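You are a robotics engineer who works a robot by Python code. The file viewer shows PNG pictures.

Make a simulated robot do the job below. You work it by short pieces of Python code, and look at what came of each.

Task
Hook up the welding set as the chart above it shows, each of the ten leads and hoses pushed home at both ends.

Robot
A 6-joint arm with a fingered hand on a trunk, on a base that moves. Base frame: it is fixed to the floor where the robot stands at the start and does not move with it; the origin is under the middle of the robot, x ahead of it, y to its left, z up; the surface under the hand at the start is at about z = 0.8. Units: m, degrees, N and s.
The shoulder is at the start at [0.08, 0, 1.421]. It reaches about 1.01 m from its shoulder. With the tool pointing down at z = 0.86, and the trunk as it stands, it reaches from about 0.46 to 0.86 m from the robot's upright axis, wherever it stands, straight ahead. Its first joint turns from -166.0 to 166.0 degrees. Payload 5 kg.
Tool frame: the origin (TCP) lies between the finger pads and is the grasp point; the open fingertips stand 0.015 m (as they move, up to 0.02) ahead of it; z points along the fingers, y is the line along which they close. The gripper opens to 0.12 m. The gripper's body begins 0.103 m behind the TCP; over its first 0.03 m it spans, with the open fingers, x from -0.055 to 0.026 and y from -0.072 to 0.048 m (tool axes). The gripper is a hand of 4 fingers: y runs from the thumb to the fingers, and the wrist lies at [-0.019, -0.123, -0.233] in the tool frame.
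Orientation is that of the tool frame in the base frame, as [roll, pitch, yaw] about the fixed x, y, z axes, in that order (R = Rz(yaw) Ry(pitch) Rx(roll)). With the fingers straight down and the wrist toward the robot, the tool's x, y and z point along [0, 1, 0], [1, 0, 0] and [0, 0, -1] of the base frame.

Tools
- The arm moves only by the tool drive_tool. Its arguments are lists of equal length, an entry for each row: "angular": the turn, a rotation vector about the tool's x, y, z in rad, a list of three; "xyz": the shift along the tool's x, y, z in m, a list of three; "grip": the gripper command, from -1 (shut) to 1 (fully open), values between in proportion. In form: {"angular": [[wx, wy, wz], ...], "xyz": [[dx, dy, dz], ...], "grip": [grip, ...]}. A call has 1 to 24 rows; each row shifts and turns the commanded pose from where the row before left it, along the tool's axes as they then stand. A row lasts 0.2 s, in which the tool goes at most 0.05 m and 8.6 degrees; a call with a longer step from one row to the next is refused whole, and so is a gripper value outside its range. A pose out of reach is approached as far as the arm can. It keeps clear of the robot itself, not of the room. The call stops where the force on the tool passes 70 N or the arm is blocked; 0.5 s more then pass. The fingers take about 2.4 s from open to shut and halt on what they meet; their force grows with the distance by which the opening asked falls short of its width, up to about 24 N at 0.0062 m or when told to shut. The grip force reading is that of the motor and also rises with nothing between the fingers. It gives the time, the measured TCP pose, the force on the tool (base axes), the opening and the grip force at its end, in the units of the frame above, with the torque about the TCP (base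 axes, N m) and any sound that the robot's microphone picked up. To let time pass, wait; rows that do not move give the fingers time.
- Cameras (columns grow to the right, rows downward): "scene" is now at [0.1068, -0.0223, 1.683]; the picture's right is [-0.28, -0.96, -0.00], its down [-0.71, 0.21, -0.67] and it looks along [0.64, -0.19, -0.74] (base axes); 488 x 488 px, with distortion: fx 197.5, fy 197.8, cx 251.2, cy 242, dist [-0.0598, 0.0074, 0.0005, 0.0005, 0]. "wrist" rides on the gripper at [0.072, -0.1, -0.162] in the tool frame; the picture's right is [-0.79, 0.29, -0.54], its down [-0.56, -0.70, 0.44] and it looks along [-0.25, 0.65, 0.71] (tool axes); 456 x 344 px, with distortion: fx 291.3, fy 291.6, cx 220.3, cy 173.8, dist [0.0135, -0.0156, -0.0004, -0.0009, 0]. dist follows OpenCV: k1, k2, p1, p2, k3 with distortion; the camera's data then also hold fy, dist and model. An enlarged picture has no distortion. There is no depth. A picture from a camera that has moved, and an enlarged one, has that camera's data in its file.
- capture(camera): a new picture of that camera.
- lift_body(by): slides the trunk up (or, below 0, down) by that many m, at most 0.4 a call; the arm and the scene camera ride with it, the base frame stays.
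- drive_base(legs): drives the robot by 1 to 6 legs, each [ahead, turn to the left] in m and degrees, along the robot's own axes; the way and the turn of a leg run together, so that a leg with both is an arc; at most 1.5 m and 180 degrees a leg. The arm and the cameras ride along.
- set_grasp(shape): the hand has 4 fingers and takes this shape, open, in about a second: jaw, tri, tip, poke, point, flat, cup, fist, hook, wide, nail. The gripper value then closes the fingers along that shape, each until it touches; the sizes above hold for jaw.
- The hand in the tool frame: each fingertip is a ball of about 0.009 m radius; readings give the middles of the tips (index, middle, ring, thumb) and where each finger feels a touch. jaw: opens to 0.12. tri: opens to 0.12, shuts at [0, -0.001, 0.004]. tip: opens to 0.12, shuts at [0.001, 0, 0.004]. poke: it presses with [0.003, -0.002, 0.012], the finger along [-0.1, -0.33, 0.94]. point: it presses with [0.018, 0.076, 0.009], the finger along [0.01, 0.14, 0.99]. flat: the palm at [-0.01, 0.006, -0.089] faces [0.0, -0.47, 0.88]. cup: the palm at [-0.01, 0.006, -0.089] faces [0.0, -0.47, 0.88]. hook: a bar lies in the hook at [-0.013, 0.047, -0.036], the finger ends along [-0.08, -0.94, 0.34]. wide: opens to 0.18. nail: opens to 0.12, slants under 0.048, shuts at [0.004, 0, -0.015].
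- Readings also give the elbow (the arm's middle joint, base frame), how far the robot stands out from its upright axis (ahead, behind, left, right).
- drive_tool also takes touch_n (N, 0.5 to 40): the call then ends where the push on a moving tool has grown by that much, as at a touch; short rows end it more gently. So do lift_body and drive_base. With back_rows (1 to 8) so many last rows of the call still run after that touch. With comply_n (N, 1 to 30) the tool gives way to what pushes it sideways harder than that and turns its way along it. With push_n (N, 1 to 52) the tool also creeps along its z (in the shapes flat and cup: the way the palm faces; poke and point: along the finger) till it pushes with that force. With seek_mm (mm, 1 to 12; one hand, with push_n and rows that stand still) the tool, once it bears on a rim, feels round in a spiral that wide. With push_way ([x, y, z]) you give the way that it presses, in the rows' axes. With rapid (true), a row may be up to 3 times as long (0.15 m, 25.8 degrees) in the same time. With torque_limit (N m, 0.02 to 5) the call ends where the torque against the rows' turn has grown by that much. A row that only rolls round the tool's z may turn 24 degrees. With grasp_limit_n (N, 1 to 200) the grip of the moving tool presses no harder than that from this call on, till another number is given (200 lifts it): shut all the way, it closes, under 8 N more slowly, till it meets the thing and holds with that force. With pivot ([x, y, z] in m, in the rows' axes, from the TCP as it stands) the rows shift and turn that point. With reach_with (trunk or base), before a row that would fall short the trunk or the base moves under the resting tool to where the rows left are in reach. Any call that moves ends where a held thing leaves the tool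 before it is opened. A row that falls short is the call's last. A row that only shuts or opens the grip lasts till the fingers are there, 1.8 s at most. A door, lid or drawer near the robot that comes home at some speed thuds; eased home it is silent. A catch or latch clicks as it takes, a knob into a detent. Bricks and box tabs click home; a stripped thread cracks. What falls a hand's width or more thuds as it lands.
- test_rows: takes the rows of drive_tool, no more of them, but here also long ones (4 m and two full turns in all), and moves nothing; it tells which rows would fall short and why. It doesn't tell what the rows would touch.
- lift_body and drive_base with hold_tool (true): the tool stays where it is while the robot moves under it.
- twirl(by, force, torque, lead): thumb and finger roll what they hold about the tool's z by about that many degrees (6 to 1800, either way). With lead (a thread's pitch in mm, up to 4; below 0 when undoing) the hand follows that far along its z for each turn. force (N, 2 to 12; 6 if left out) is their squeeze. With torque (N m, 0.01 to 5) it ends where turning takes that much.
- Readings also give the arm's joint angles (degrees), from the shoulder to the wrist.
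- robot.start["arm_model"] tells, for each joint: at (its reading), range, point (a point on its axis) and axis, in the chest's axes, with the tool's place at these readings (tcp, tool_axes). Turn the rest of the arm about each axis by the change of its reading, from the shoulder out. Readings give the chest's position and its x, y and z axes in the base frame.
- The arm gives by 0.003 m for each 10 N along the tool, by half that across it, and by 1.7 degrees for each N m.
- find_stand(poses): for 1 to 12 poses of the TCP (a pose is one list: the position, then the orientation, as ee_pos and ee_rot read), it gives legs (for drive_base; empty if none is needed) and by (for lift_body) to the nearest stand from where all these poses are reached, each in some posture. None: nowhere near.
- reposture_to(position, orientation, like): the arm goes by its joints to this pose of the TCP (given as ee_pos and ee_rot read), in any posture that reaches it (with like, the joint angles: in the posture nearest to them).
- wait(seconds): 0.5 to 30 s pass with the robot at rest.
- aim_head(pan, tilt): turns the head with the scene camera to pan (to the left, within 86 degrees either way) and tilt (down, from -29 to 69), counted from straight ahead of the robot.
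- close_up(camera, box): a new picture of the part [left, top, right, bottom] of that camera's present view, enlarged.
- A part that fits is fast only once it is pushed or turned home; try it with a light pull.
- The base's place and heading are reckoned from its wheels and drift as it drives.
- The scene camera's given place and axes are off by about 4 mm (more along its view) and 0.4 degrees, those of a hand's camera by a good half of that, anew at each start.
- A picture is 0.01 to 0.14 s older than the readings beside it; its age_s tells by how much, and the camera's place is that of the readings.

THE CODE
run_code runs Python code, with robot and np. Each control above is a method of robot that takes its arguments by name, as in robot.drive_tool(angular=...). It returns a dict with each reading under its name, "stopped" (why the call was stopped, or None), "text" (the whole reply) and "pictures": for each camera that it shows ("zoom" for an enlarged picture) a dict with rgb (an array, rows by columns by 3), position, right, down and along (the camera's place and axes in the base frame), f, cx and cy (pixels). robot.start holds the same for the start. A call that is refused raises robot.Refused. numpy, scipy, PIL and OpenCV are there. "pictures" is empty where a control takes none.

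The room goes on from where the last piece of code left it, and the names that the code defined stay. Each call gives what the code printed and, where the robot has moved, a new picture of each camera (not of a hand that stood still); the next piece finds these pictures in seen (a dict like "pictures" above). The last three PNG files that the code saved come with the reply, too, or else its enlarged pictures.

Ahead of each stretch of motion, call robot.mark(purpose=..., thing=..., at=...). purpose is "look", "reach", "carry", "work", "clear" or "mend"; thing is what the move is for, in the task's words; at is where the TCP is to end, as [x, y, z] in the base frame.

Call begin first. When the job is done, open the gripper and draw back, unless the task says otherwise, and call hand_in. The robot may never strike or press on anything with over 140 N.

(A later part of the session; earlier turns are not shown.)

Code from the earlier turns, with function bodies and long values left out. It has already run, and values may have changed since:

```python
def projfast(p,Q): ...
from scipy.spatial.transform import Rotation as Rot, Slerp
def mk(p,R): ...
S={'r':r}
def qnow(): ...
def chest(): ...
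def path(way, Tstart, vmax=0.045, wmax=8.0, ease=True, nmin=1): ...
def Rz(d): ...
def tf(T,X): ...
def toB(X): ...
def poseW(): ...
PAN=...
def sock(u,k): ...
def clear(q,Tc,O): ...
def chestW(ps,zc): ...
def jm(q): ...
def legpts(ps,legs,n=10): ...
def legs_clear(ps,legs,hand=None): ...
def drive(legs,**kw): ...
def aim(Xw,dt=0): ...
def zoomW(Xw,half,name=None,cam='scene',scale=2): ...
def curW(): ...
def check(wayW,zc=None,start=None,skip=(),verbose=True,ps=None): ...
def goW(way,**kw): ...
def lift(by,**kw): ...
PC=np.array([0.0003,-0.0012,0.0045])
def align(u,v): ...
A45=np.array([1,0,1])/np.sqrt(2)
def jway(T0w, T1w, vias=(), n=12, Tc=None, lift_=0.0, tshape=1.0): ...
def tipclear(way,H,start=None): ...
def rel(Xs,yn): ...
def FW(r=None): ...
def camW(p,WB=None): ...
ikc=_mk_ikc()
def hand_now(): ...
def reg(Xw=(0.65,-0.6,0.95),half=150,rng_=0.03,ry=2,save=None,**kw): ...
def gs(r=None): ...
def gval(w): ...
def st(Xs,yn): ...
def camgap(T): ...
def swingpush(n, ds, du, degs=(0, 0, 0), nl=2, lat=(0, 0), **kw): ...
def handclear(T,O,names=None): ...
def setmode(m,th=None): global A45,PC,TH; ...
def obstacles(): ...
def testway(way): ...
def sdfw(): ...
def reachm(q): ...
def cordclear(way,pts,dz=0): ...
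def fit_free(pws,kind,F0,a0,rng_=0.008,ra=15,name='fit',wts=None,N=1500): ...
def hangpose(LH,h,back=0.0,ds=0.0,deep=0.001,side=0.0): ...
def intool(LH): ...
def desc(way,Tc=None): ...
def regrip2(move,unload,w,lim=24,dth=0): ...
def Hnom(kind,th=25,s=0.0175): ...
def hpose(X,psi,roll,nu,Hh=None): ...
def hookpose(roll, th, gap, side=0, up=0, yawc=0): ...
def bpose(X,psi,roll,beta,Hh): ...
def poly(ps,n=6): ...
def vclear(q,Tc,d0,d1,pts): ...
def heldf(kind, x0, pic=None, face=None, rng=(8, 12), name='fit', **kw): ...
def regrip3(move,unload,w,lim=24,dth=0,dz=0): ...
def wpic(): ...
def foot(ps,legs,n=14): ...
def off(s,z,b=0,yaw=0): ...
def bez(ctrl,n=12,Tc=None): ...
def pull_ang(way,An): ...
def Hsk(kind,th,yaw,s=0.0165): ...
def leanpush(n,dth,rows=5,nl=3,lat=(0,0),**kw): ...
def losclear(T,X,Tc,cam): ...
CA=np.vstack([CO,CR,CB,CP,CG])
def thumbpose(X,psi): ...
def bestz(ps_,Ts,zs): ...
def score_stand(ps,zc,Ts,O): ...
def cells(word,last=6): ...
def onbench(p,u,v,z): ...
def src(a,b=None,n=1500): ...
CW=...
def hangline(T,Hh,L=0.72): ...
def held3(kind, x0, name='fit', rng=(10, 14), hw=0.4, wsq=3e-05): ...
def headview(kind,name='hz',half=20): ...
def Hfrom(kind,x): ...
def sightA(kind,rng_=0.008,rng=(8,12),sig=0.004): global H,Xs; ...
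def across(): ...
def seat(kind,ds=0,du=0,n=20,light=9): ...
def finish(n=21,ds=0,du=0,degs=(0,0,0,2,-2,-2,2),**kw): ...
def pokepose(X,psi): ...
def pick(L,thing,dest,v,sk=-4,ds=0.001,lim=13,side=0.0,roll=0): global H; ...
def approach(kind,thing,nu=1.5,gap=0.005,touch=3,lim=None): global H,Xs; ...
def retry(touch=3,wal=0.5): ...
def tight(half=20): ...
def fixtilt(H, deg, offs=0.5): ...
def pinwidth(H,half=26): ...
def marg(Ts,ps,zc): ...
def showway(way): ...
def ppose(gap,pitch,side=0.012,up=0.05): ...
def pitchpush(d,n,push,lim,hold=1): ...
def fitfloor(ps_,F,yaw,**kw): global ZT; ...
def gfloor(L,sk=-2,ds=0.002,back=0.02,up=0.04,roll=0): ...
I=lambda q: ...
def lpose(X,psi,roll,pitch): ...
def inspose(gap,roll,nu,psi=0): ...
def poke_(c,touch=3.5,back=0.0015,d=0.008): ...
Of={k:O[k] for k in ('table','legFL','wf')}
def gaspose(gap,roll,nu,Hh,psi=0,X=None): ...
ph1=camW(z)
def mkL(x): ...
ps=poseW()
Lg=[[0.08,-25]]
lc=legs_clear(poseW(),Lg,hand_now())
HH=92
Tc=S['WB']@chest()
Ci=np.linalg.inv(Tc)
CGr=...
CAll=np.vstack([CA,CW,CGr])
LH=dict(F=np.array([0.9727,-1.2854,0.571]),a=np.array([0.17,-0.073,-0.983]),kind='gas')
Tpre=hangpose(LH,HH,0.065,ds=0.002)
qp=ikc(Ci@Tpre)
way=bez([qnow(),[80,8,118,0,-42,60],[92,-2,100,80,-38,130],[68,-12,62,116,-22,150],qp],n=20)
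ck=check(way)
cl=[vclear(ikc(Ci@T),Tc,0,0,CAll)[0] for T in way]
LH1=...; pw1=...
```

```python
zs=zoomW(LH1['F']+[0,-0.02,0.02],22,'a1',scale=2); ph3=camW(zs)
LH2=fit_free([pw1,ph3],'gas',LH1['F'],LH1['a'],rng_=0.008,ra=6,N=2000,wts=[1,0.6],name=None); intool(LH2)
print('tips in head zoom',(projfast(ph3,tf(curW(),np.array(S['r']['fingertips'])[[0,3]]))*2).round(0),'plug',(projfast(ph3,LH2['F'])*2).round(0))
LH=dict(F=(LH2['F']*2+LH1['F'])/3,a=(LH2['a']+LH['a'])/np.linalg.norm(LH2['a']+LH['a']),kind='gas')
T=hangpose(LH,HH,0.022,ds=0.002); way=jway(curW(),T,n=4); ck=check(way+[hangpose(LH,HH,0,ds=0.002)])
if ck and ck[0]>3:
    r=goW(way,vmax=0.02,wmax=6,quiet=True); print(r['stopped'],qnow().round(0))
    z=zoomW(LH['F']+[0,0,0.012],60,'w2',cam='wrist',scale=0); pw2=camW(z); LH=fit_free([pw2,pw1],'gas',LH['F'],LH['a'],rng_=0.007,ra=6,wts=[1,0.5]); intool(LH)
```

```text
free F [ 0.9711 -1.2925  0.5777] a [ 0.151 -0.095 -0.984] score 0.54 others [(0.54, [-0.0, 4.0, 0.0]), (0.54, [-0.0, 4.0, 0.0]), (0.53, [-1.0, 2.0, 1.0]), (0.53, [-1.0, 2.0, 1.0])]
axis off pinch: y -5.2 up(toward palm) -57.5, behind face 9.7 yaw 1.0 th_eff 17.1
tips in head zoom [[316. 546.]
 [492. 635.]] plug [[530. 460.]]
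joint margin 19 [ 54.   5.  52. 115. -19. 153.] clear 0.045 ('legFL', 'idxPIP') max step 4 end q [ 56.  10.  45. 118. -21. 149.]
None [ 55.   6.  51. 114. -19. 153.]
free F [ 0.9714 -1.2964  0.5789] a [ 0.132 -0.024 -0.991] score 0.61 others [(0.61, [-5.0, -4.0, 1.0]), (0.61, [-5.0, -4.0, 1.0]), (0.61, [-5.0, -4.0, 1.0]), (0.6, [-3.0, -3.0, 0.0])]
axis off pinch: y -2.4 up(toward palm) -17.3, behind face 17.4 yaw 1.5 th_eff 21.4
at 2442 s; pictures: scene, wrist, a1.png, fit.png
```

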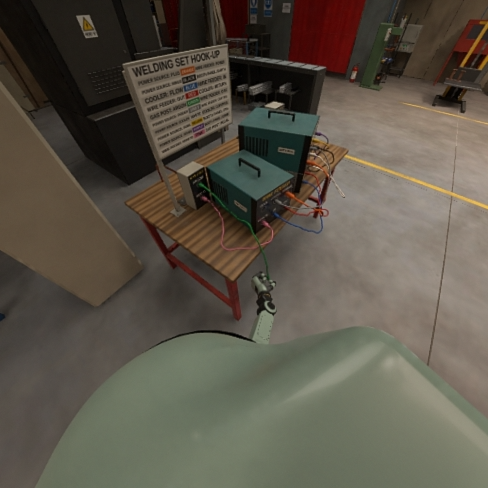

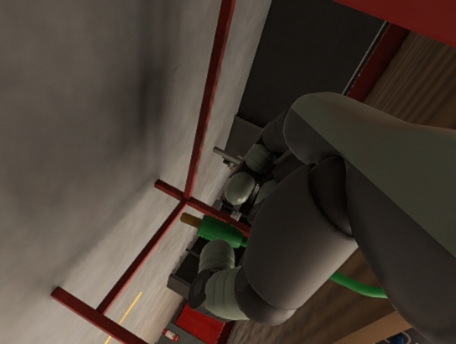

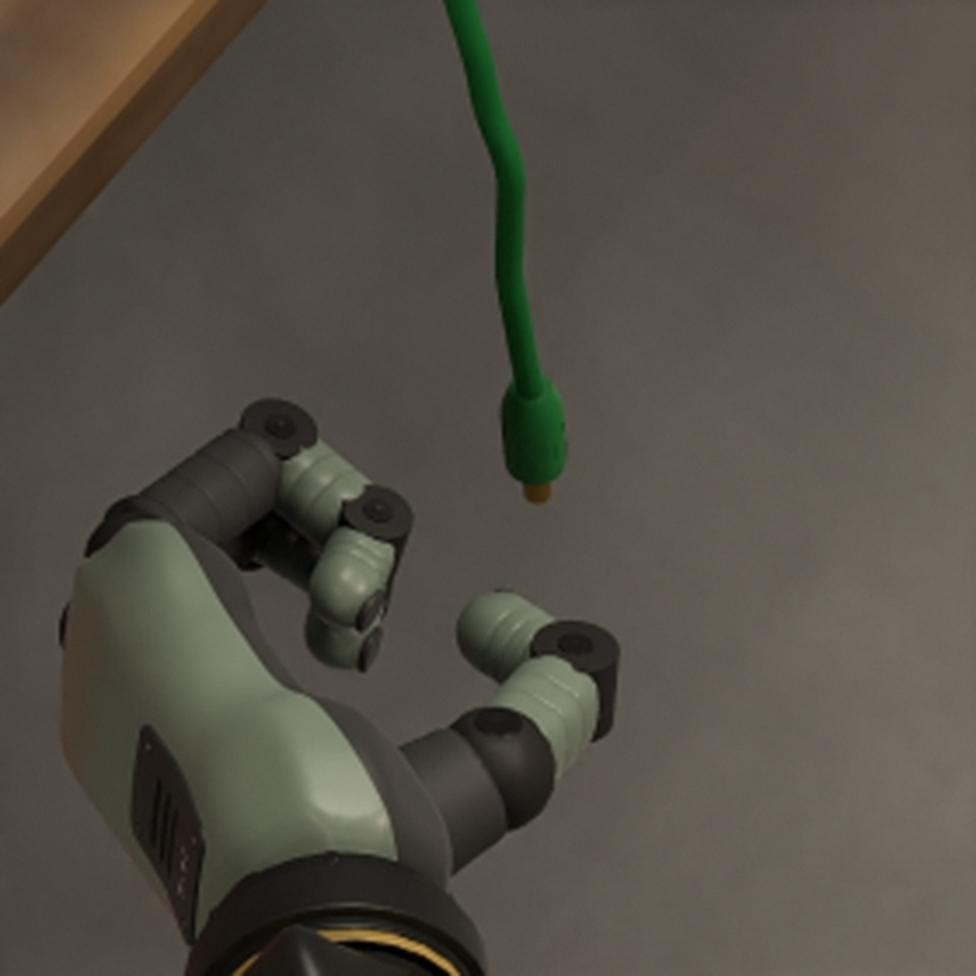

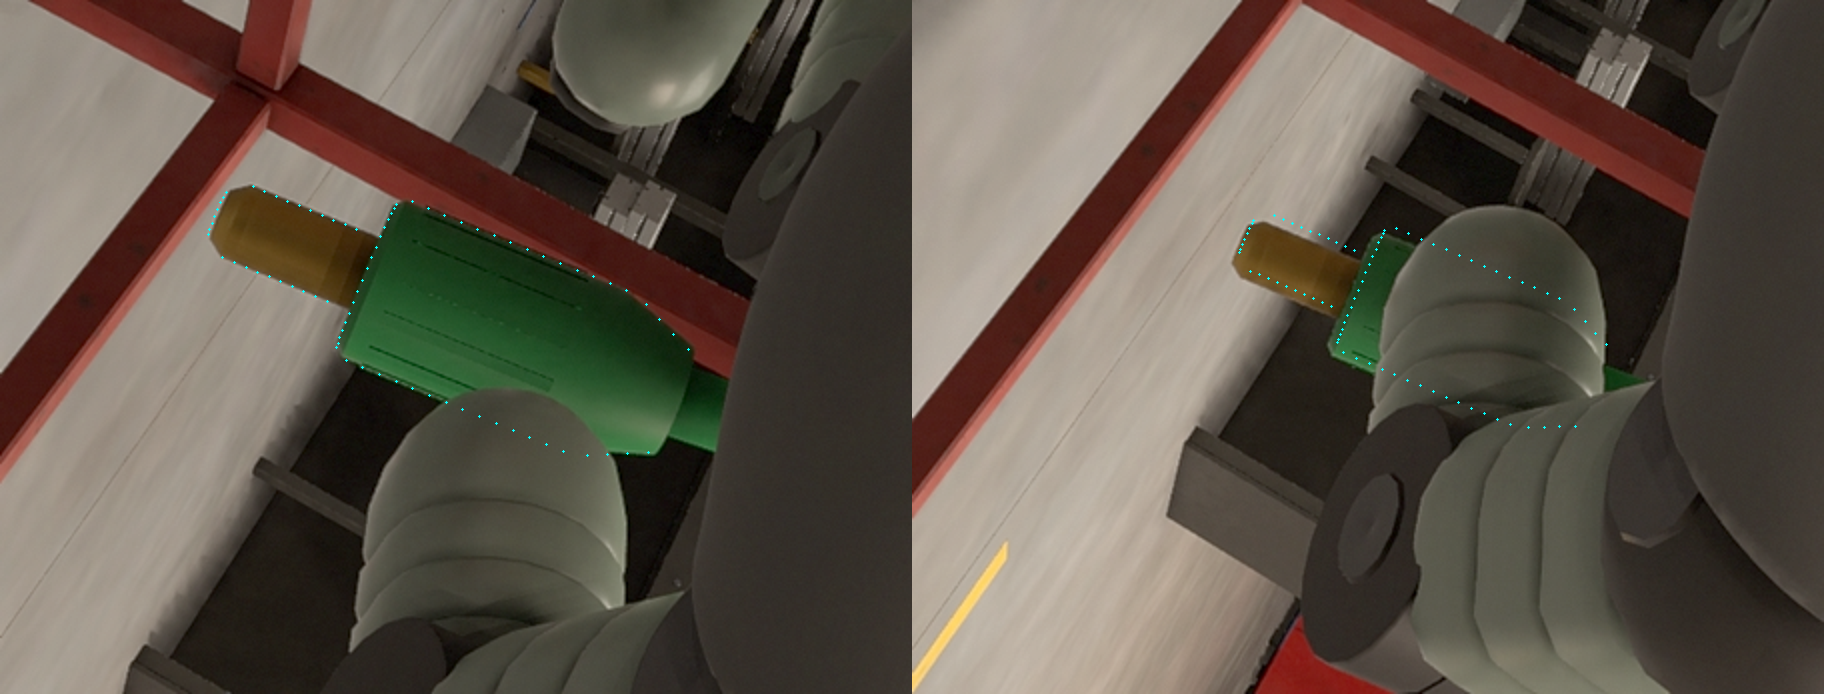

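```python
setmode('nail',19); T1=hangpose(LH,HH,0.009,ds=0.0025); T=hangpose(LH,HH,0.0,ds=0.0025,deep=0.001)
r=goW([T1,T],vmax=0.008,wmax=4,quiet=True); print(r['stopped'],qnow().round(0)); gs()
z=zoomW(LH['F']+[0,0,0.012],60,'w3',cam='wrist',scale=0); pw3=camW(z); LH3=fit_free([pw3],'gas',LH['F'],LH['a'],rng_=0.006,ra=6); intool(LH3)
zs=zoomW(LH['F']+[0,-0.005,0.02],14,'a1',scale=2)
```

```text
None [ 56.  10.  44. 128. -23. 139.]
  grip 2442.7 0.0339 0.0 [0.0043, 0.0261, -0.0152] [0.0026, -0.027, -0.0167] None
free F [ 0.9709 -1.2938  0.5797] a [ 0.1    0.023 -0.995] score 0.80 others [(0.8, [2.0, -3.0, 1.0]), (0.8, [2.0, -3.0, 1.0]), (0.8, [2.0, -3.0, 1.0]), (0.8, [2.0, -3.0, 1.0])]
axis off pinch: y -3.3 up(toward palm) -0.2, behind face 19.1 yaw 1.9 th_eff 21.7
at 2443 s; pictures: scene, wrist, fit.png, a1.png
```

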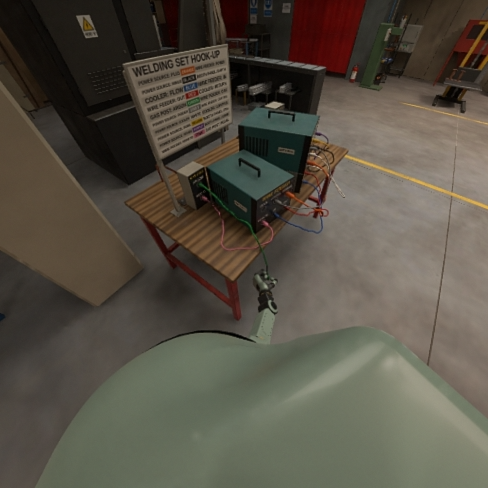

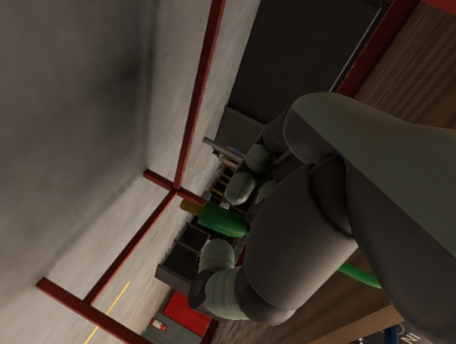

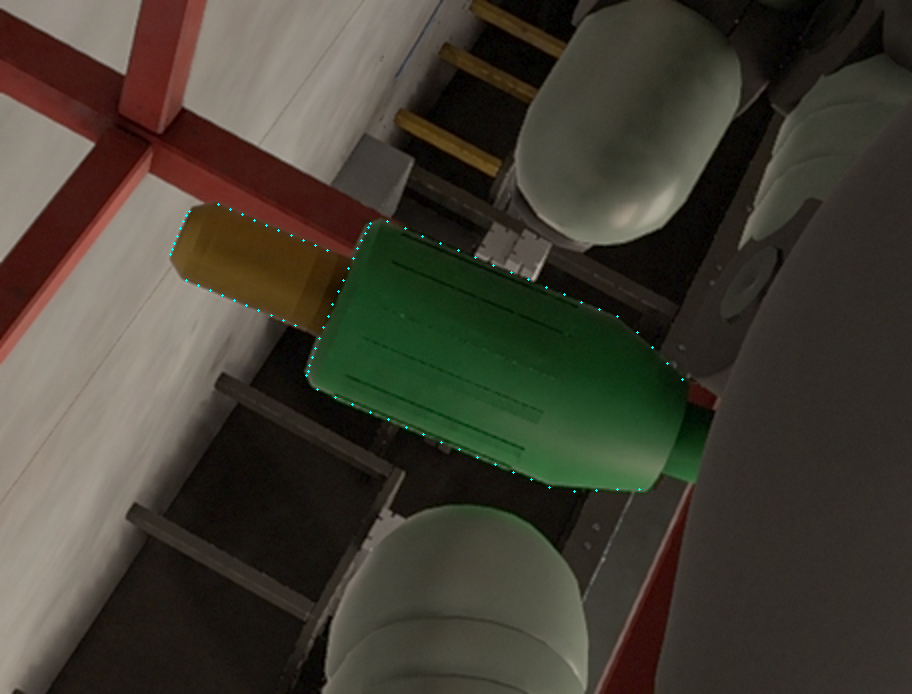

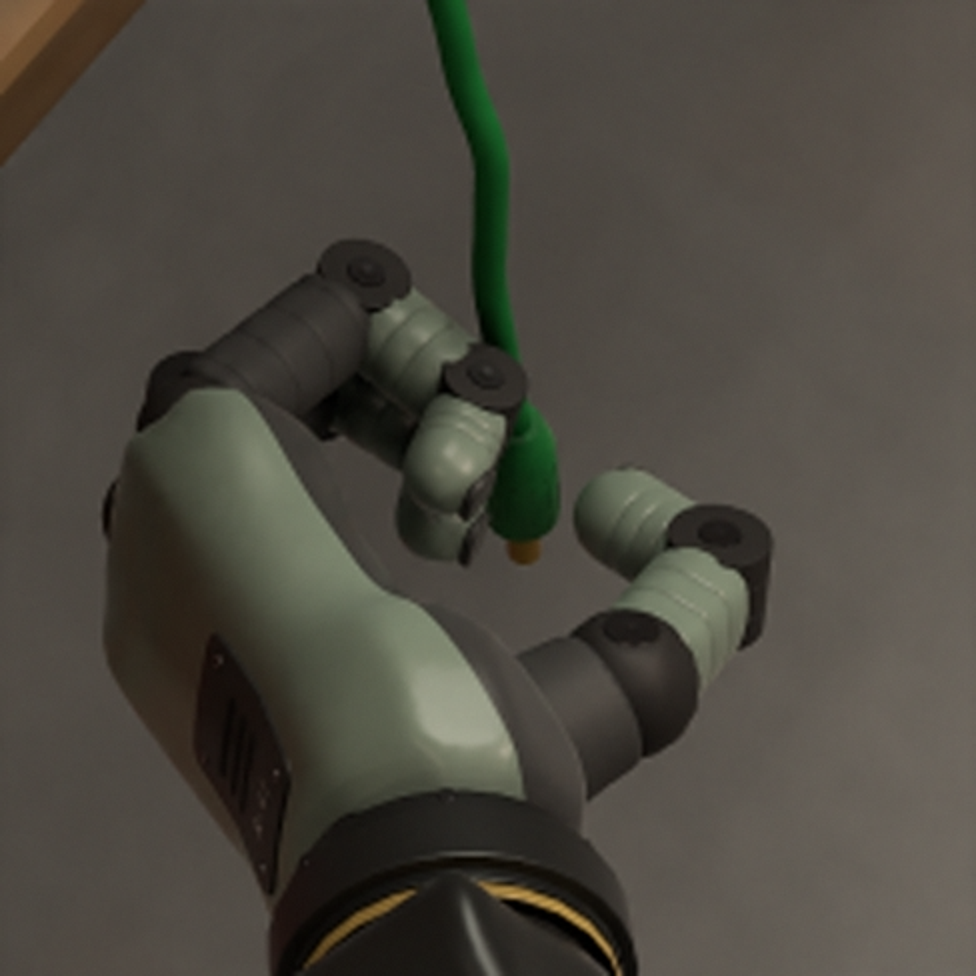

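```python
U=np.array([A45[2],0,-A45[0]]); g_=gval(0.026)
r=robot.drive_tool(angular=[[0,0,0]]*5,xyz=[(-U*0.0012+A45*0.0005).tolist()]+[[0,0,0]]*4,grip=[g_,g_,-1,-1,-1],grasp_limit_n=16); S['r']=r; S['grip']=-1; gs()
H=held3('gas',np.array([0,0,18.5,0,-2.]),rng=(8,10)); print(qnow().round(0))
```

```text
grip 2444.9 0.0095 16.2 [0.0053, 0.0113, -0.0149] [0.0027, -0.0167, -0.0169] ([0.0062, 0.0056, -0.015], [0.0033, -0.0098, -0.0155])
held3 [ 1.1  0.5 17.3 -7.3  3.3] score 0.75 tip [ 0.0357 -0.0052 -0.0071] next [(0.75, -7, 3), (0.75, -7, 3), (0.75, -7, 3), (0.75, -7, 3), (0.75, -7, 3), (0.75, -7, 3), (0.75, -1, -7)]
[ 56.  10.  43. 128. -23. 138.]
at 2445 s; pictures: scene, wrist, fit.png
```

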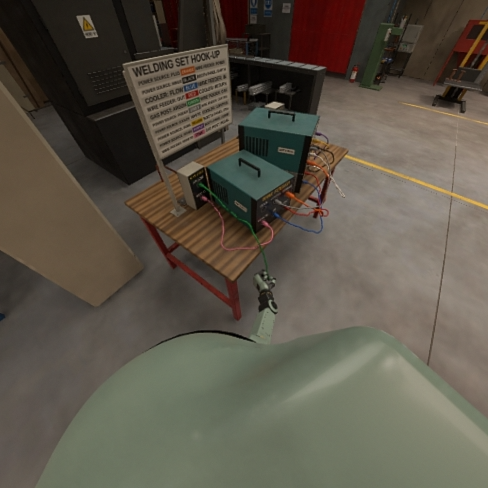

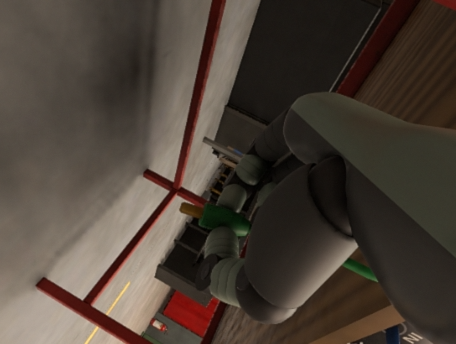

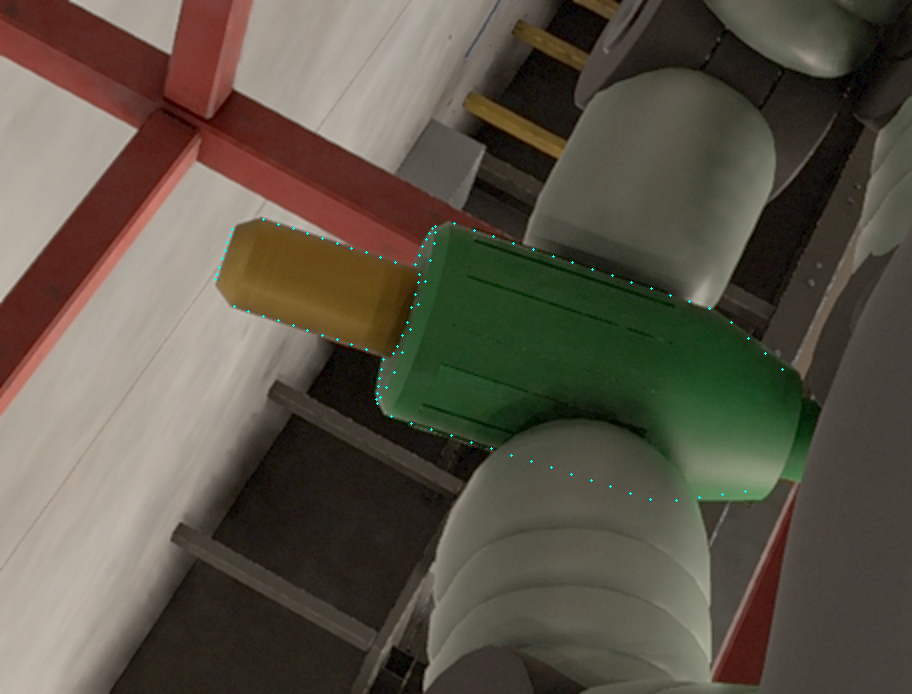

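```python
Hh=dict(H); Hh['a']=(A45+H['a'])/np.linalg.norm(A45+H['a']); Hh['tip']=H['F']+Hh['a']*0.015
def aupose(X,phi,psi,up,Hh=Hh):
    e=Rz(psi)[:,0]; a=e*np.cos(np.radians(phi))+np.array([0,0,np.sin(np.radians(phi))]); s_=-Rz(psi)[:,1]; b=np.cross(a,s_); b=b if phi>0 else b
    u=Rot.from_rotvec(a*np.radians(up)).apply(s_); Ut=np.array([A45[2],0,-A45[0]])
    R=np.c_[a,np.cross(a,u),u]@np.c_[A45,[0,1,0],Ut].T@align(Hh['a'],A45); return mk(np.array(X,float)-R@PC,R)
Xs=sock('wf','GAS'); yn=PAN['wf']['yaw']; n_=Rz(yn)[:,0]; sd=Rz(yn)[:,1]; S['roll']=-50
Tg=gaspose(0.035,-50,0,Hh,psi=3)
WP=[((1.02,-1.295,0.635),-52,4,0),((1.075,-1.29,0.72),-18,8,0),((1.095,-1.28,0.825),20,10,0),((1.075,-1.26,0.92),60,8,12),((1.02,-1.23,0.975),105,2,26),((0.955,-1.197,0.975),148,-5,36)]
W_=[aupose(*w_) for w_ in WP]+[Tg]; desc(W_); Ci=np.linalg.inv(S['WB']@chest())
way=path(W_,curW(),0.03,8); print(len(way)); ck=check(way); print([I(ikc(Ci@T)) for T in way[::3]]); print(cordclear(way,np.vstack([CA,CW]))); tipclear(way,H)
```

```text
pinch [ 1.02 -1.3   0.64] nose yaw 2 up -48 U up -1 [56, 1, 68, 38, -15, -154]
  pinch [ 1.08 -1.29  0.72] nose yaw 6 up -14 U up -1 [53, -3, 88, -17, -38, -130]
  pinch [ 1.1  -1.28  0.82] nose yaw 8 up 24 U up 0 [45, -1, 95, -49, -57, -137]
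  pinch [ 1.08 -1.26  0.92] nose yaw 3 up 63 U up 7 [43, 1, 89, -87, -53, -142]
  pinch [ 1.02 -1.23  0.98] nose yaw -168 up 72 U up -5 [49, 3, 87, -116, -37, -160]
  pinch [ 0.96 -1.2   0.98] nose yaw 179 up 30 U up -29 [48, 6, 91, -94, -23, 136]
  pinch [ 0.9  -1.17  0.95] nose yaw 177 up -2 U up -40 [43, 14, 87, -68, -29, 79]
34
joint margin -8 [ 56.   3.  61.  73. -14. 180.] clear 0.046 ('plug wf CONTROL', 'idx') max step 354 end q [ 43.  14.  87. -68. -29.  79.]
[[56, 8, 48, 119, -20, 145], [56, 1, 69, 35, -15, -151], [54, -2, 84, -9, -32, -129], [50, -2, 92, -31, -46, -130], [45, -1, 95, -49, -57, -137], [42, 0, 91, -71, -56, -139], [43, 1, 88, -91, -52, -144], [46, 2, 86, -106, -44, -153], [49, 3, 87, -115, -34, -169], [49, 5, 90, -105, -25, 158], [47, 9, 90, -82, -24, 111], [43, 14, 87, -68, -29, 79]]
0.063
tip clear 0.035 wf 69 / 70
at 2445 s; pictures: none, as the robot has not moved
```

```python
from scipy.interpolate import CubicSpline
X0=tf(curW(),PC); K=np.array([np.r_[X0,-84,0]]+[np.r_[w_[0],w_[1],w_[2]] for w_ in WP]+[np.r_[tf(Tg,PC),180,-6.7]]); K[1:5,4]=[10,20,25,20]; K[5,4]=8
cs_=CubicSpline(np.arange(len(K)),K); ts=np.linspace(0,len(K)-1,29)[1:]; ups=np.arange(-100,101,5); O=obstacles(); Of={k:O[k] for k in ('table','legFL','wf','plug wf CONTROL','plug wf REMOTE')}; Tc=S['WB']@chest()
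prev=[(0,qnow(),[])]
for j,t in enumerate(ts):
    k=cs_(t); cur_=[]
    for up in (ups if j<len(ts)-1 else [40]):
        T=aupose(k[:3],k[3],k[4],up); q=ikc(Ci@T)
        if q is None or jm(q)<8 or q[4]>-14 or q[1]<-6: continue
        c=clear(q,Tc,Of)[0]
        if c<0.03: continue
        pen=0.0004*max(0,t-3)*(up-35)**2+300*max(0,0.06-c)
        b=min(((c0+(((q-q0)/6)**2).sum()+pen+(0.15*(up-p0[-1][0])**2/5 if p0 else 0),p0) for c0,q0,p0 in prev if np.abs(q-q0).max()<40),key=lambda x:x[0],default=None)
        if b: cur_.append((b[0],q,b[1]+[(up,T,q)]))
    if not cur_: print('stuck at',t); break
    prev=cur_
sol=min(prev,key=lambda x:x[0])[2]; print([(int(u),I(q)) for u,T,q in sol[::2]],len(sol))
```

```text
stuck at 0.75
[(0, [57, 9, 44, 129, -25, 133])] 2
at 2445 s; pictures: none, as the robot has not moved
```

```python
for t in (0.5,1,1.5,2,3,4,5,6):
    k=cs_(t); print(t,k.round(2),[(up,I(q[3:])) for up in (-90,-60,-30,0,30,60,90) if (q:=ikc(Ci@aupose(k[:3],k[3],k[4],up))) is not None])
H_=H; H=Hh; desc(bez([qnow(),[66,-6,62,116,-22,150],[80,-2,100,80,-38,130],[62,8,112,0,-42,70],ikc(Ci@Tg)],n=10)); H=H_
```

```text
0.5 [  0.99  -1.3    0.61 -68.02   4.72] [(-30, [70, -56, 168]), (0, [105, -20, 150]), (30, [-137, -40, 53])]
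1 [  1.02  -1.3    0.64 -52.    10.  ] [(-60, [40, -77, 167]), (-30, [45, -61, -176]), (0, [54, -21, -174]), (30, [-134, -30, 29])]
1.5 [  1.05  -1.29   0.67 -35.48  15.28] [(-60, [22, -93, -178]), (-30, [26, -70, -170]), (0, [25, -29, -162]), (30, [-136, -22, 10])]
2 [  1.08  -1.29   0.72 -18.    20.  ] [(-60, [5, -102, -175]), (-30, [8, -77, -169]), (0, [7, -36, -161]), (30, [-143, -16, -4])]
3 [ 1.1  -1.28  0.82 20.   25.  ] [(-90, [-28, -112, -163]), (-60, [-33, -110, -173]), (-30, [-31, -84, -169]), (0, [-32, -42, -160]), (30, [-164, -11, -23]), (60, [167, -65, 7])]
4 [ 1.08 -1.26  0.92 60.   20.  ] [(-60, [-69, -113, -159]), (-30, [-73, -88, -163]), (0, [-77, -52, -154]), (30, [-143, -15, -84]), (60, [138, -50, -4])]
5 [  1.02  -1.23   0.98 105.     8.  ] [(0, [-117, -66, -160]), (30, [-127, -22, -147]), (60, [93, -28, -1]), (90, [88, -66, 9])]
6 [  0.96  -1.2    0.98 148.    -5.  ] [(0, [-143, -75, 179]), (30, [-112, -29, 152]), (60, [-5, -32, 54]), (90, [25, -68, 38])]
  pinch [ 1.01 -1.3   0.61] nose yaw 1 up -77 U up 0 [60, 5, 52, 122, -24, 141]
  pinch [ 1.03 -1.28  0.66] nose yaw 28 up -68 U up 10 [64, 2, 61, 112, -26, 140]
  pinch [ 1.04 -1.26  0.73] nose yaw 40 up -49 U up 21 [67, 0, 72, 99, -28, 135]
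  pinch [ 1.04 -1.24  0.81] nose yaw 46 up -24 U up 28 [68, 0, 81, 83, -31, 127]
  pinch [ 1.02 -1.22  0.87] nose yaw 51 up 6 U up 23 [68, 1, 89, 63, -34, 117]
  pinch [ 1.01 -1.21  0.91] nose yaw 63 up 37 U up 4 [66, 3, 95, 40, -35, 106]
  pinch [ 1.   -1.2   0.93] nose yaw 100 up 57 U up -20 [63, 6, 99, 15, -36, 95]
  pinch [ 0.99 -1.18  0.94] nose yaw 149 up 48 U up -42 [57, 8, 99, -12, -36, 85]
  pinch [ 0.96 -1.17  0.95] nose yaw 166 up 24 U up -49 [51, 11, 95, -40, -33, 79]
  pinch [ 0.9  -1.17  0.95] nose yaw 173 up 0 U up -40 [43, 13, 87, -68, -29, 79]
at 2445 s; pictures: none, as the robot has not moved
```

```python
w0=bez([qnow(),[66,-6,62,116,-22,150],[80,-2,100,80,-38,130],[62,8,112,0,-42,70],ikc(Ci@Tg)],n=22); way=[]
for i,T in enumerate(w0):
    t=(i+1)/22; T=T.copy(); T[:3,3]+=np.array([0.04,-0.004,-0.005])*np.sin(np.pi*min(1,t/0.85))**2; way.append(T)
ck=check(way); cc=cordclear(way,np.vstack([CA,CW])); print(cc,[I(ikc(Ci@T)) for T in way[1::4]]); tipclear(way,H)
if ck and ck[0]>3 and ck[1]>0.02 and cc>0.025 and testway(way):
    robot.mark(purpose='carry',thing='green hose to WIRE FEEDER GAS',at=toB(gaspose(-0.015,-50,0,Hh)[:3,3]).tolist())
    r=goW(way,vmax=0.03,wmax=7,quiet=True); print(r['stopped'],r['time_s'],qnow().round(0)); gs(); FW(r)
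    sightA('gas',rng_=0.01,rng=(12,16)); print('  off model',(Rz(-yn)@(Xs-sock('wf','GAS'))*1000).round(1))
```

```text
joint margin 30 [ 63.   3.  55. 117. -26. 142.] clear 0.046 ('plug wf CONTROL', 'idx') max step 5 end q [ 43.  13.  87. -68. -29.  79.]
0.062 [[60, 5, 51, 122, -24, 142], [71, 0, 69, 101, -32, 138], [74, 0, 86, 75, -38, 118], [68, 3, 97, 35, -37, 98], [56, 9, 98, -17, -35, 84], [43, 13, 87, -68, -29, 79]]
tip clear 0.035 wf 77 / 78
every row is in reach
None 2453.8 [ 43.  13.  88. -68. -29.  79.]
  grip 2453.8 0.0096 16.2 [0.0053, 0.0113, -0.0149] [0.005, -0.0175, -0.0167] ([0.0062, 0.0058, -0.0161], [0.0053, -0.0099, -0.0163])
  F W [ 0.9 -0.  -0.3] T W [0.012 0.057 0.02 ] tips [0.0053, 0.0113, -0.0149] [0.005, -0.0175, -0.0167]
ring [ 0.8367 -1.1709  0.9515] shift (out,side,up) mm [ 5.6 -3.8  3. ] score 0.93
ringfine [ 0.8365 -1.1686  0.9511] shift (out,side,up) [-0.5  2.2 -0.4] yaw -10.5 n 108 rms 0.24
held3 [-0.3  0.7 17.3  2.  15.6] score 0.77 tip [ 0.0381 -0.0013 -0.015 ] next [(0.77, 2, 16), (0.77, 2, 16), (0.77, 2, 16), (0.77, 2, 16), (0.77, 2, 16), (0.77, 2, 16), (0.71, 12, 0)]
  th_eff 3
tip gap/side/up mm [31.6 -4.9  5.9] axis side/up deg [-10.3  13.2]
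  off model [ 5.1 -1.5  2.6]
at 2454 s; pictures: scene, wrist, fit.png
```

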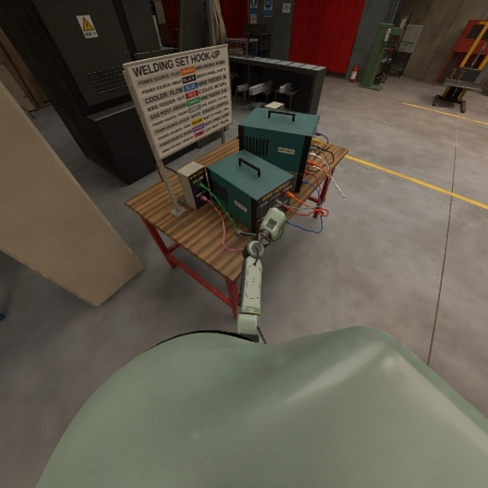

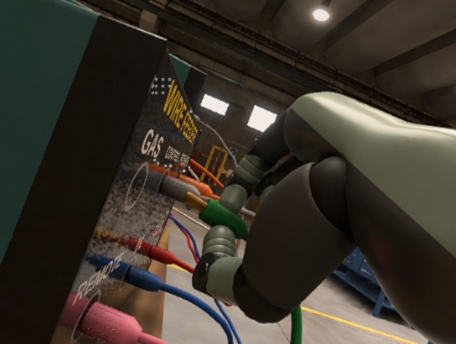

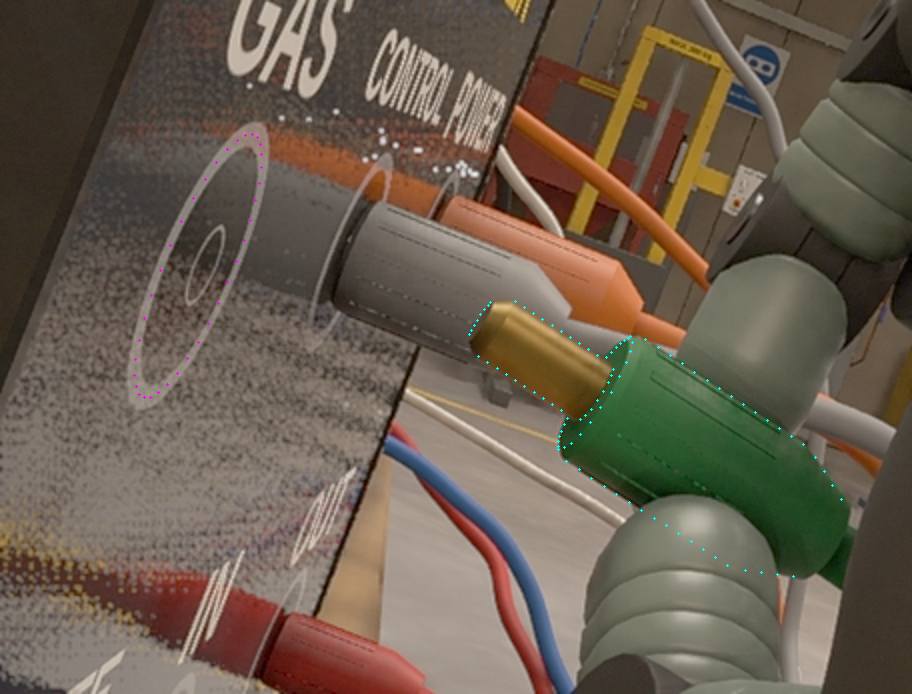

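```python
def tippose_(gap,frac):
    Tw=curW(); Ra=Rot.from_matrix(align(Tw[:3,:3]@H['a'],-n_)).as_rotvec(); R=Rot.from_rotvec(Ra*frac).as_matrix()@Tw[:3,:3]; return mk(Xs+n_*gap-R@H['tip'],R)
T=tippose_(0.005,0.25); ck=check([T]); print('camgap',camgap(T)[0])
if ck and ck[0]>3 and ck[1]>0.005:
    robot.mark(purpose='work',thing='green hose into WIRE FEEDER GAS',at=toB(gaspose(-0.015,-50,0,Hh,X=Xs)[:3,3]).tolist())
    r=goW([T],vmax=0.010,wmax=3,quiet=True,nmin=3,grasp_limit_n=19); gs(); H=held3('gas',H['x'],rng=(4,5),name=None); rel(Xs,yn); v,w,J=tight(28)
```

```text
joint margin 50 [ 42.  15.  85. -70. -31.  80.] clear 0.035 ('wf', 'idx') max step 3 end q [ 40.  17.  83. -73. -34.  81.]
camgap 0.010493193736278935
  grip 2455.5 0.0092 19.1 [0.0075, 0.0115, -0.0146] [0.0038, -0.0163, -0.0166] ([0.0072, 0.0062, -0.0147], [0.0049, -0.0097, -0.0157])
held3 [-0.1  1.2 17.2 -1.6 18.2] score 0.75 tip [ 0.0383 -0.0028 -0.0159] next [(0.75, -2, 18), (0.75, -2, 18), (0.75, -2, 18), (0.74, -2, 18), (0.74, -3, 20), (0.74, -3, 20), (0.74, -3, 20)]
tip gap/side/up mm [ 6.1 -0.7  1.3] axis side/up deg [-11.8   8.9]
px/mm along [-1.9 -0.9] across [ 16.1 -35.2] out [35.4 15.5] v [-0.99  0.11]
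at 2458 s; pictures: scene, wrist, z.png
```

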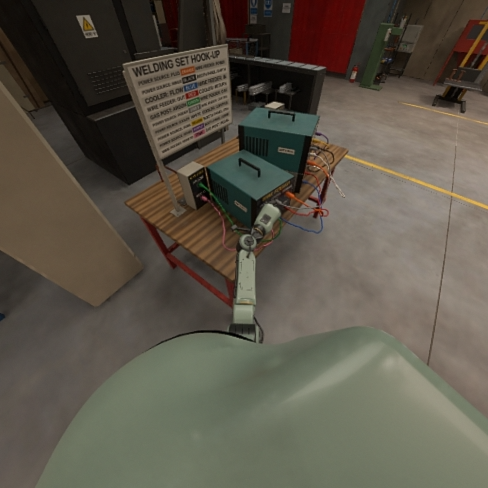

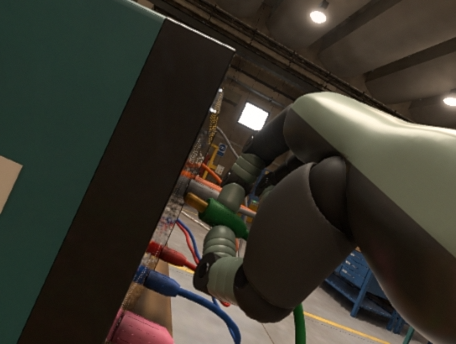

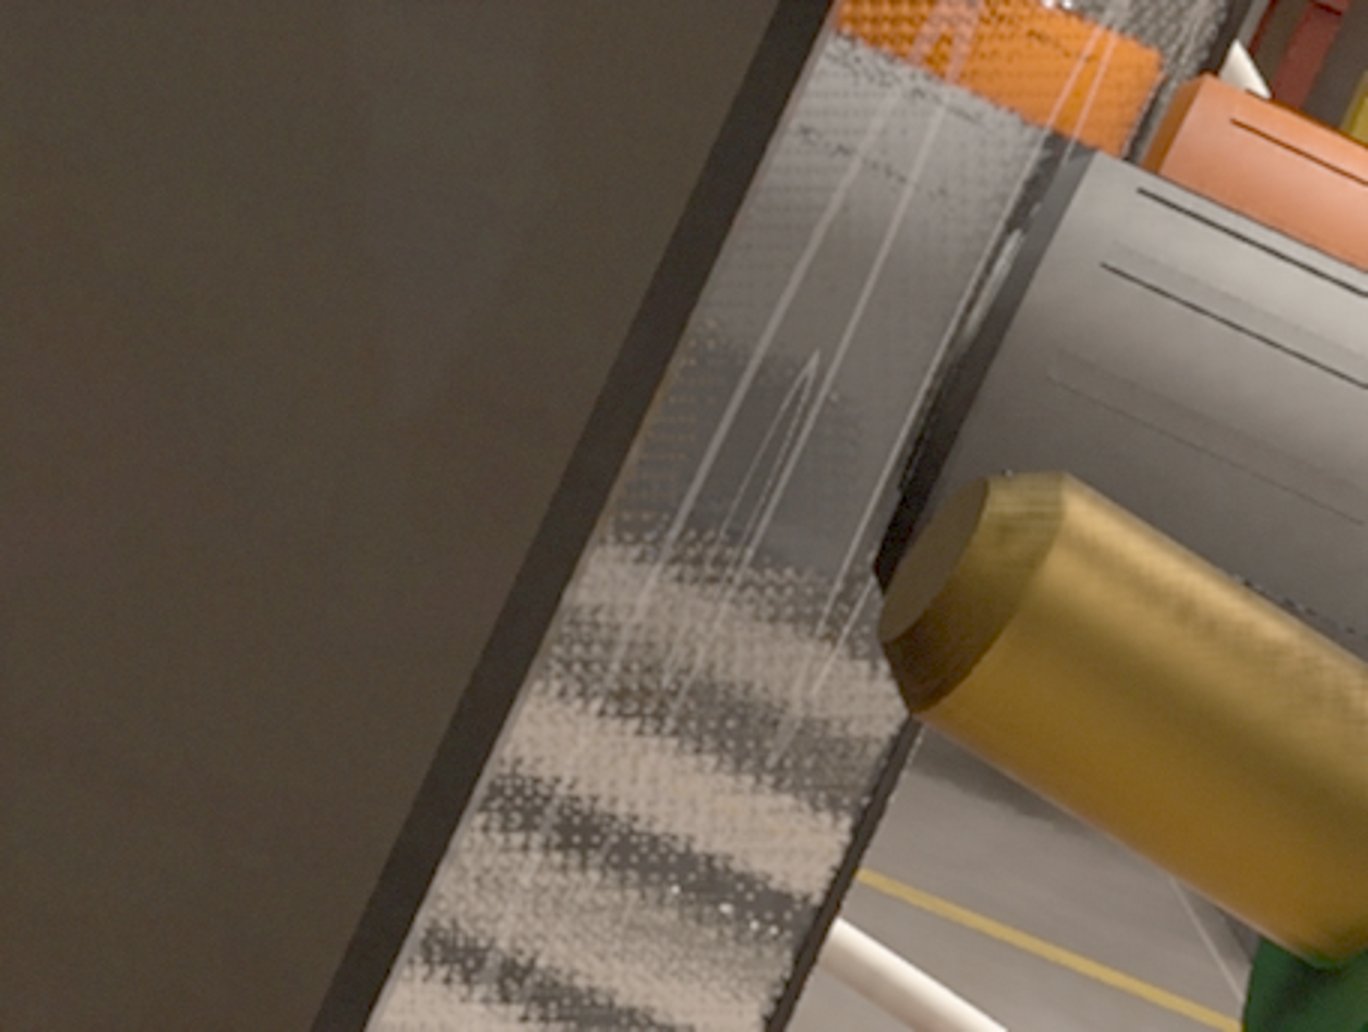

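```python
poke_(-w*1.5*np.sign(w[1])-v*0.8,touch=3,back=-0.001,d=0.009); v,w,J=tight(28)
```

```text
stopped in row 6: th
  F(out,side,up) [ 2.1 -0.8 -1.8] M [-0.066  0.034 -0.001] pinch [27.5  8.5 -8.5] camgap 0.003 heard None
tip gap/side/up mm [-2.5  1.4 -3.7] axis side/up deg [-12.1   8.8]
  grip 2462.6 0.01 18.8 [0.007, 0.0113, -0.0152] [0.0055, -0.0166, -0.0169] ([0.0077, 0.0065, -0.0162], [0.0065, -0.0097, -0.0156])
px/mm along [-0.3 -0.1] across [ 15.7 -35.2] out [35.2 15.4] v [-1.    0.09]
at 2463 s; pictures: scene, wrist, z.png
```

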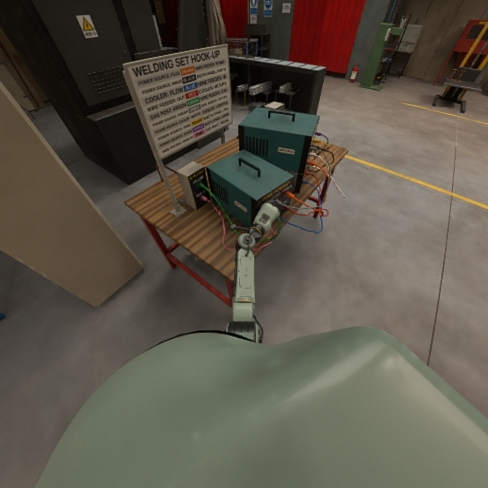

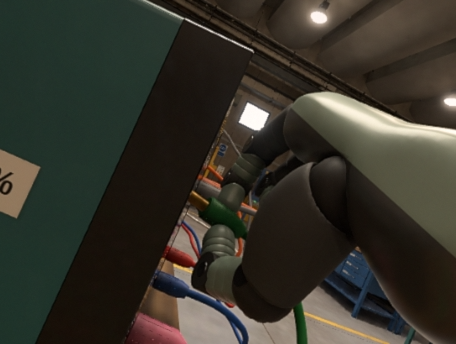

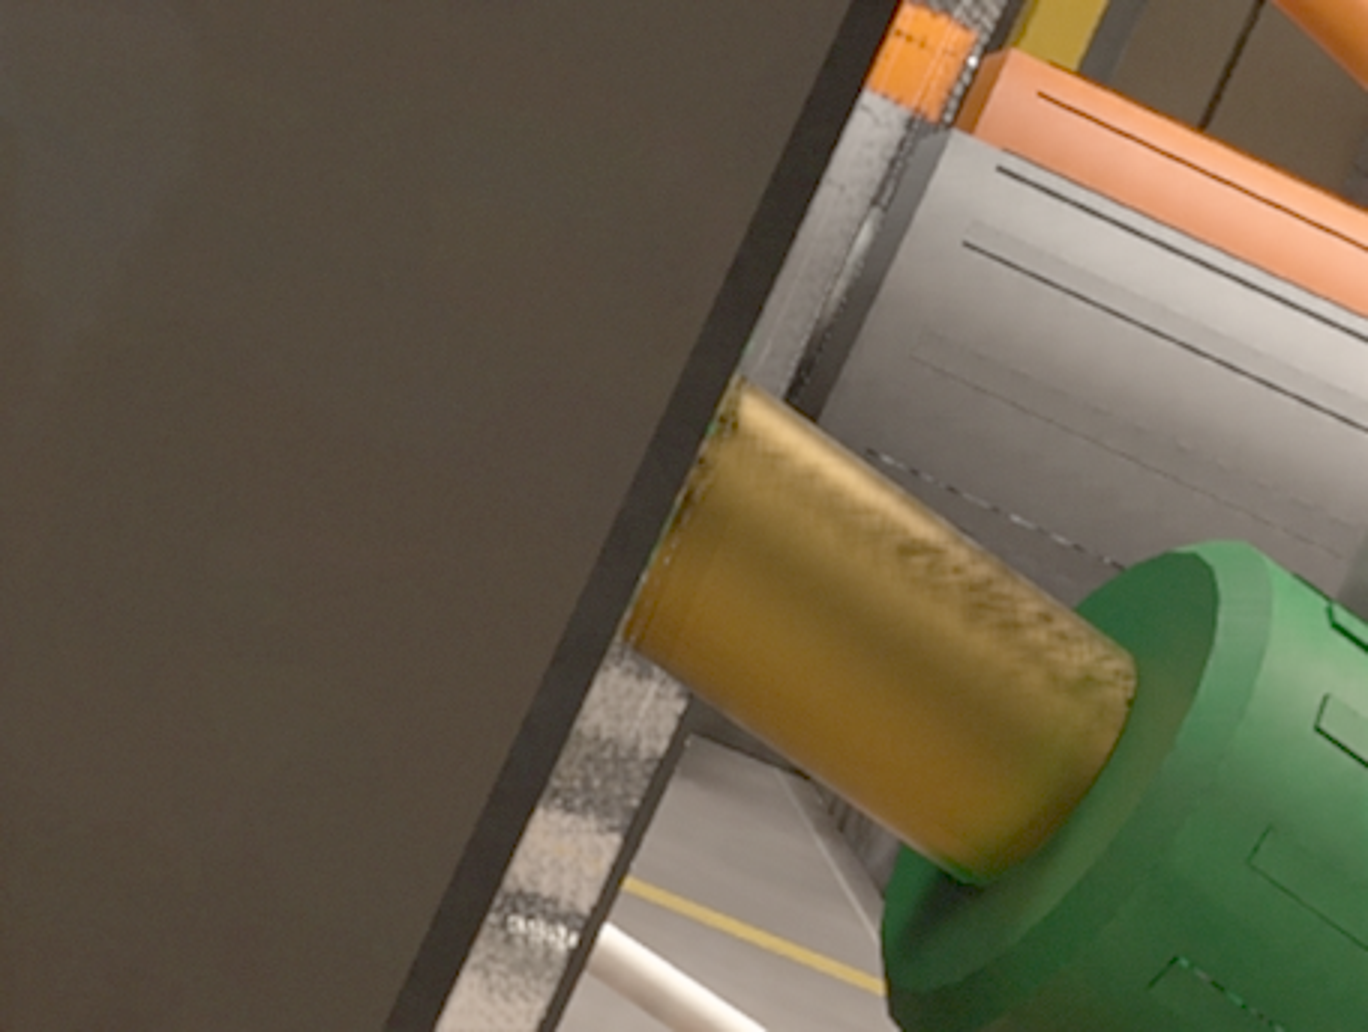

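```python
r=swingpush(6,-5,4,degs=(0,0,0,0,0,2,-2),nl=5,lat=(-6.5,4.8),grasp_limit_n=12); gs(); print(handclear(curW(),obstacles()))
z=zoomW(Xs+n_*0.012,48,'w1',cam='wrist',scale=2)
```

```text
None 2464.5
  F(out,side,up) [ 4.   0.4 -3.2] M [0.016 0.06  0.006] pinch [26.7 -1.1 -3. ] camgap -0.020 heard None
  grip 2464.5 0.0087 12.4 [0.0048, 0.0121, -0.0141] [0.0033, -0.0181, -0.016] ([0.0048, 0.0045, -0.015], [0.0041, -0.0112, -0.0167])
{'wf': 0.019}
at 2464 s; pictures: scene, wrist, w1.png
```

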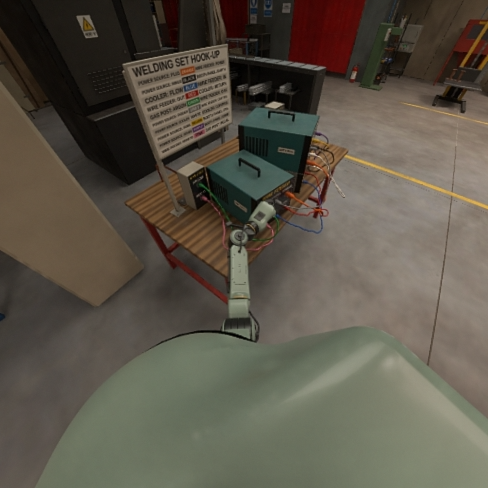

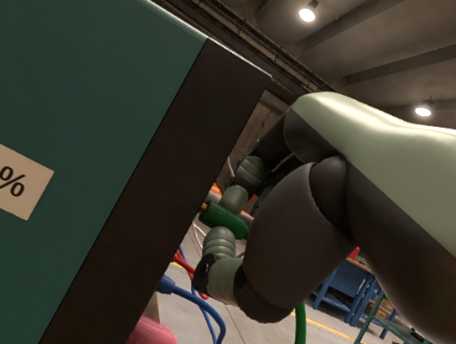

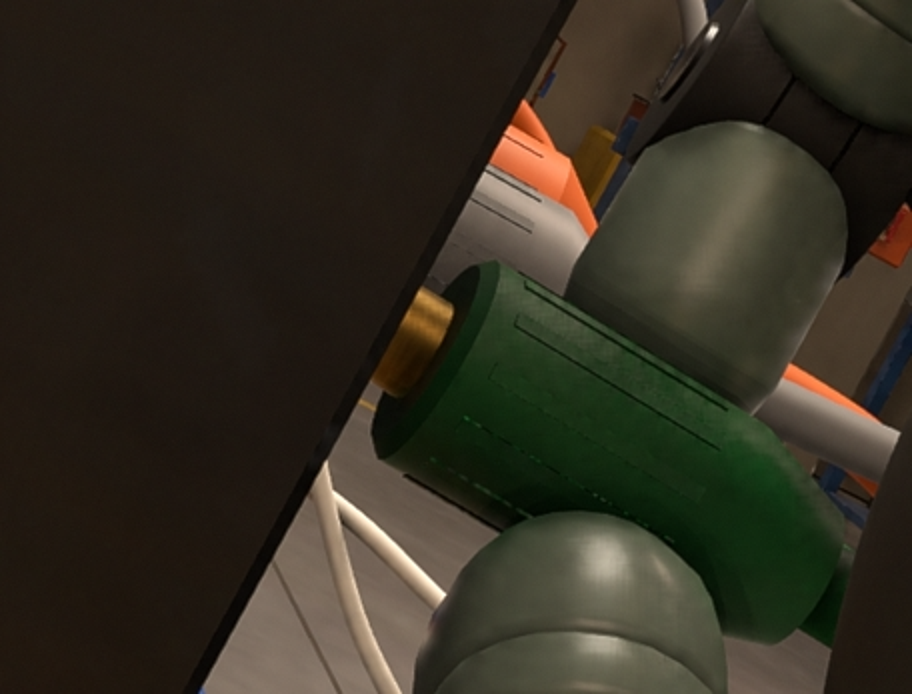

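```python
r=swingpush(10,0,0,degs=(0,2,-2,-2,2,0),nl=2,lat=(-0.6,0.3),grasp_limit_n=15); gs()
r=robot.drive_tool(angular=[[0,0,0]]*2,xyz=[[0,0,0]]*2,grip=[-1]*2,grasp_limit_n=22); S['r']=r; gs(); st(Xs,yn); print(handclear(curW(),obstacles())); z=zoomW(Xs+n_*0.012,48,'w1',cam='wrist',scale=2)
```

```text
None 2466.0
  F(out,side,up) [ 8.7 -0.8 -1.3] M [-0.008  0.013 -0.091] pinch [24.1 -1.3 -3.6] camgap -0.022 heard None
  grip 2466.0 0.0094 14.8 [0.0048, 0.0121, -0.0141] [0.0042, -0.017, -0.0167] ([0.0046, 0.0052, -0.0148], [0.0037, -0.0102, -0.016])
  grip 2466.6 0.0088 21.9 [0.0048, 0.0121, -0.0141] [0.0042, -0.017, -0.0167] ([0.0058, 0.006, -0.0153], [0.0039, -0.0099, -0.0161])
  F(out,side,up) [ 7.9  0.5 -1.7] M [-0.008 -0.019 -0.025] pinch [23.2 -1.3 -2.9] camgap -0.022 heard None
{'wf': 0.016}
at 2467 s; pictures: scene, wrist, w1.png
```

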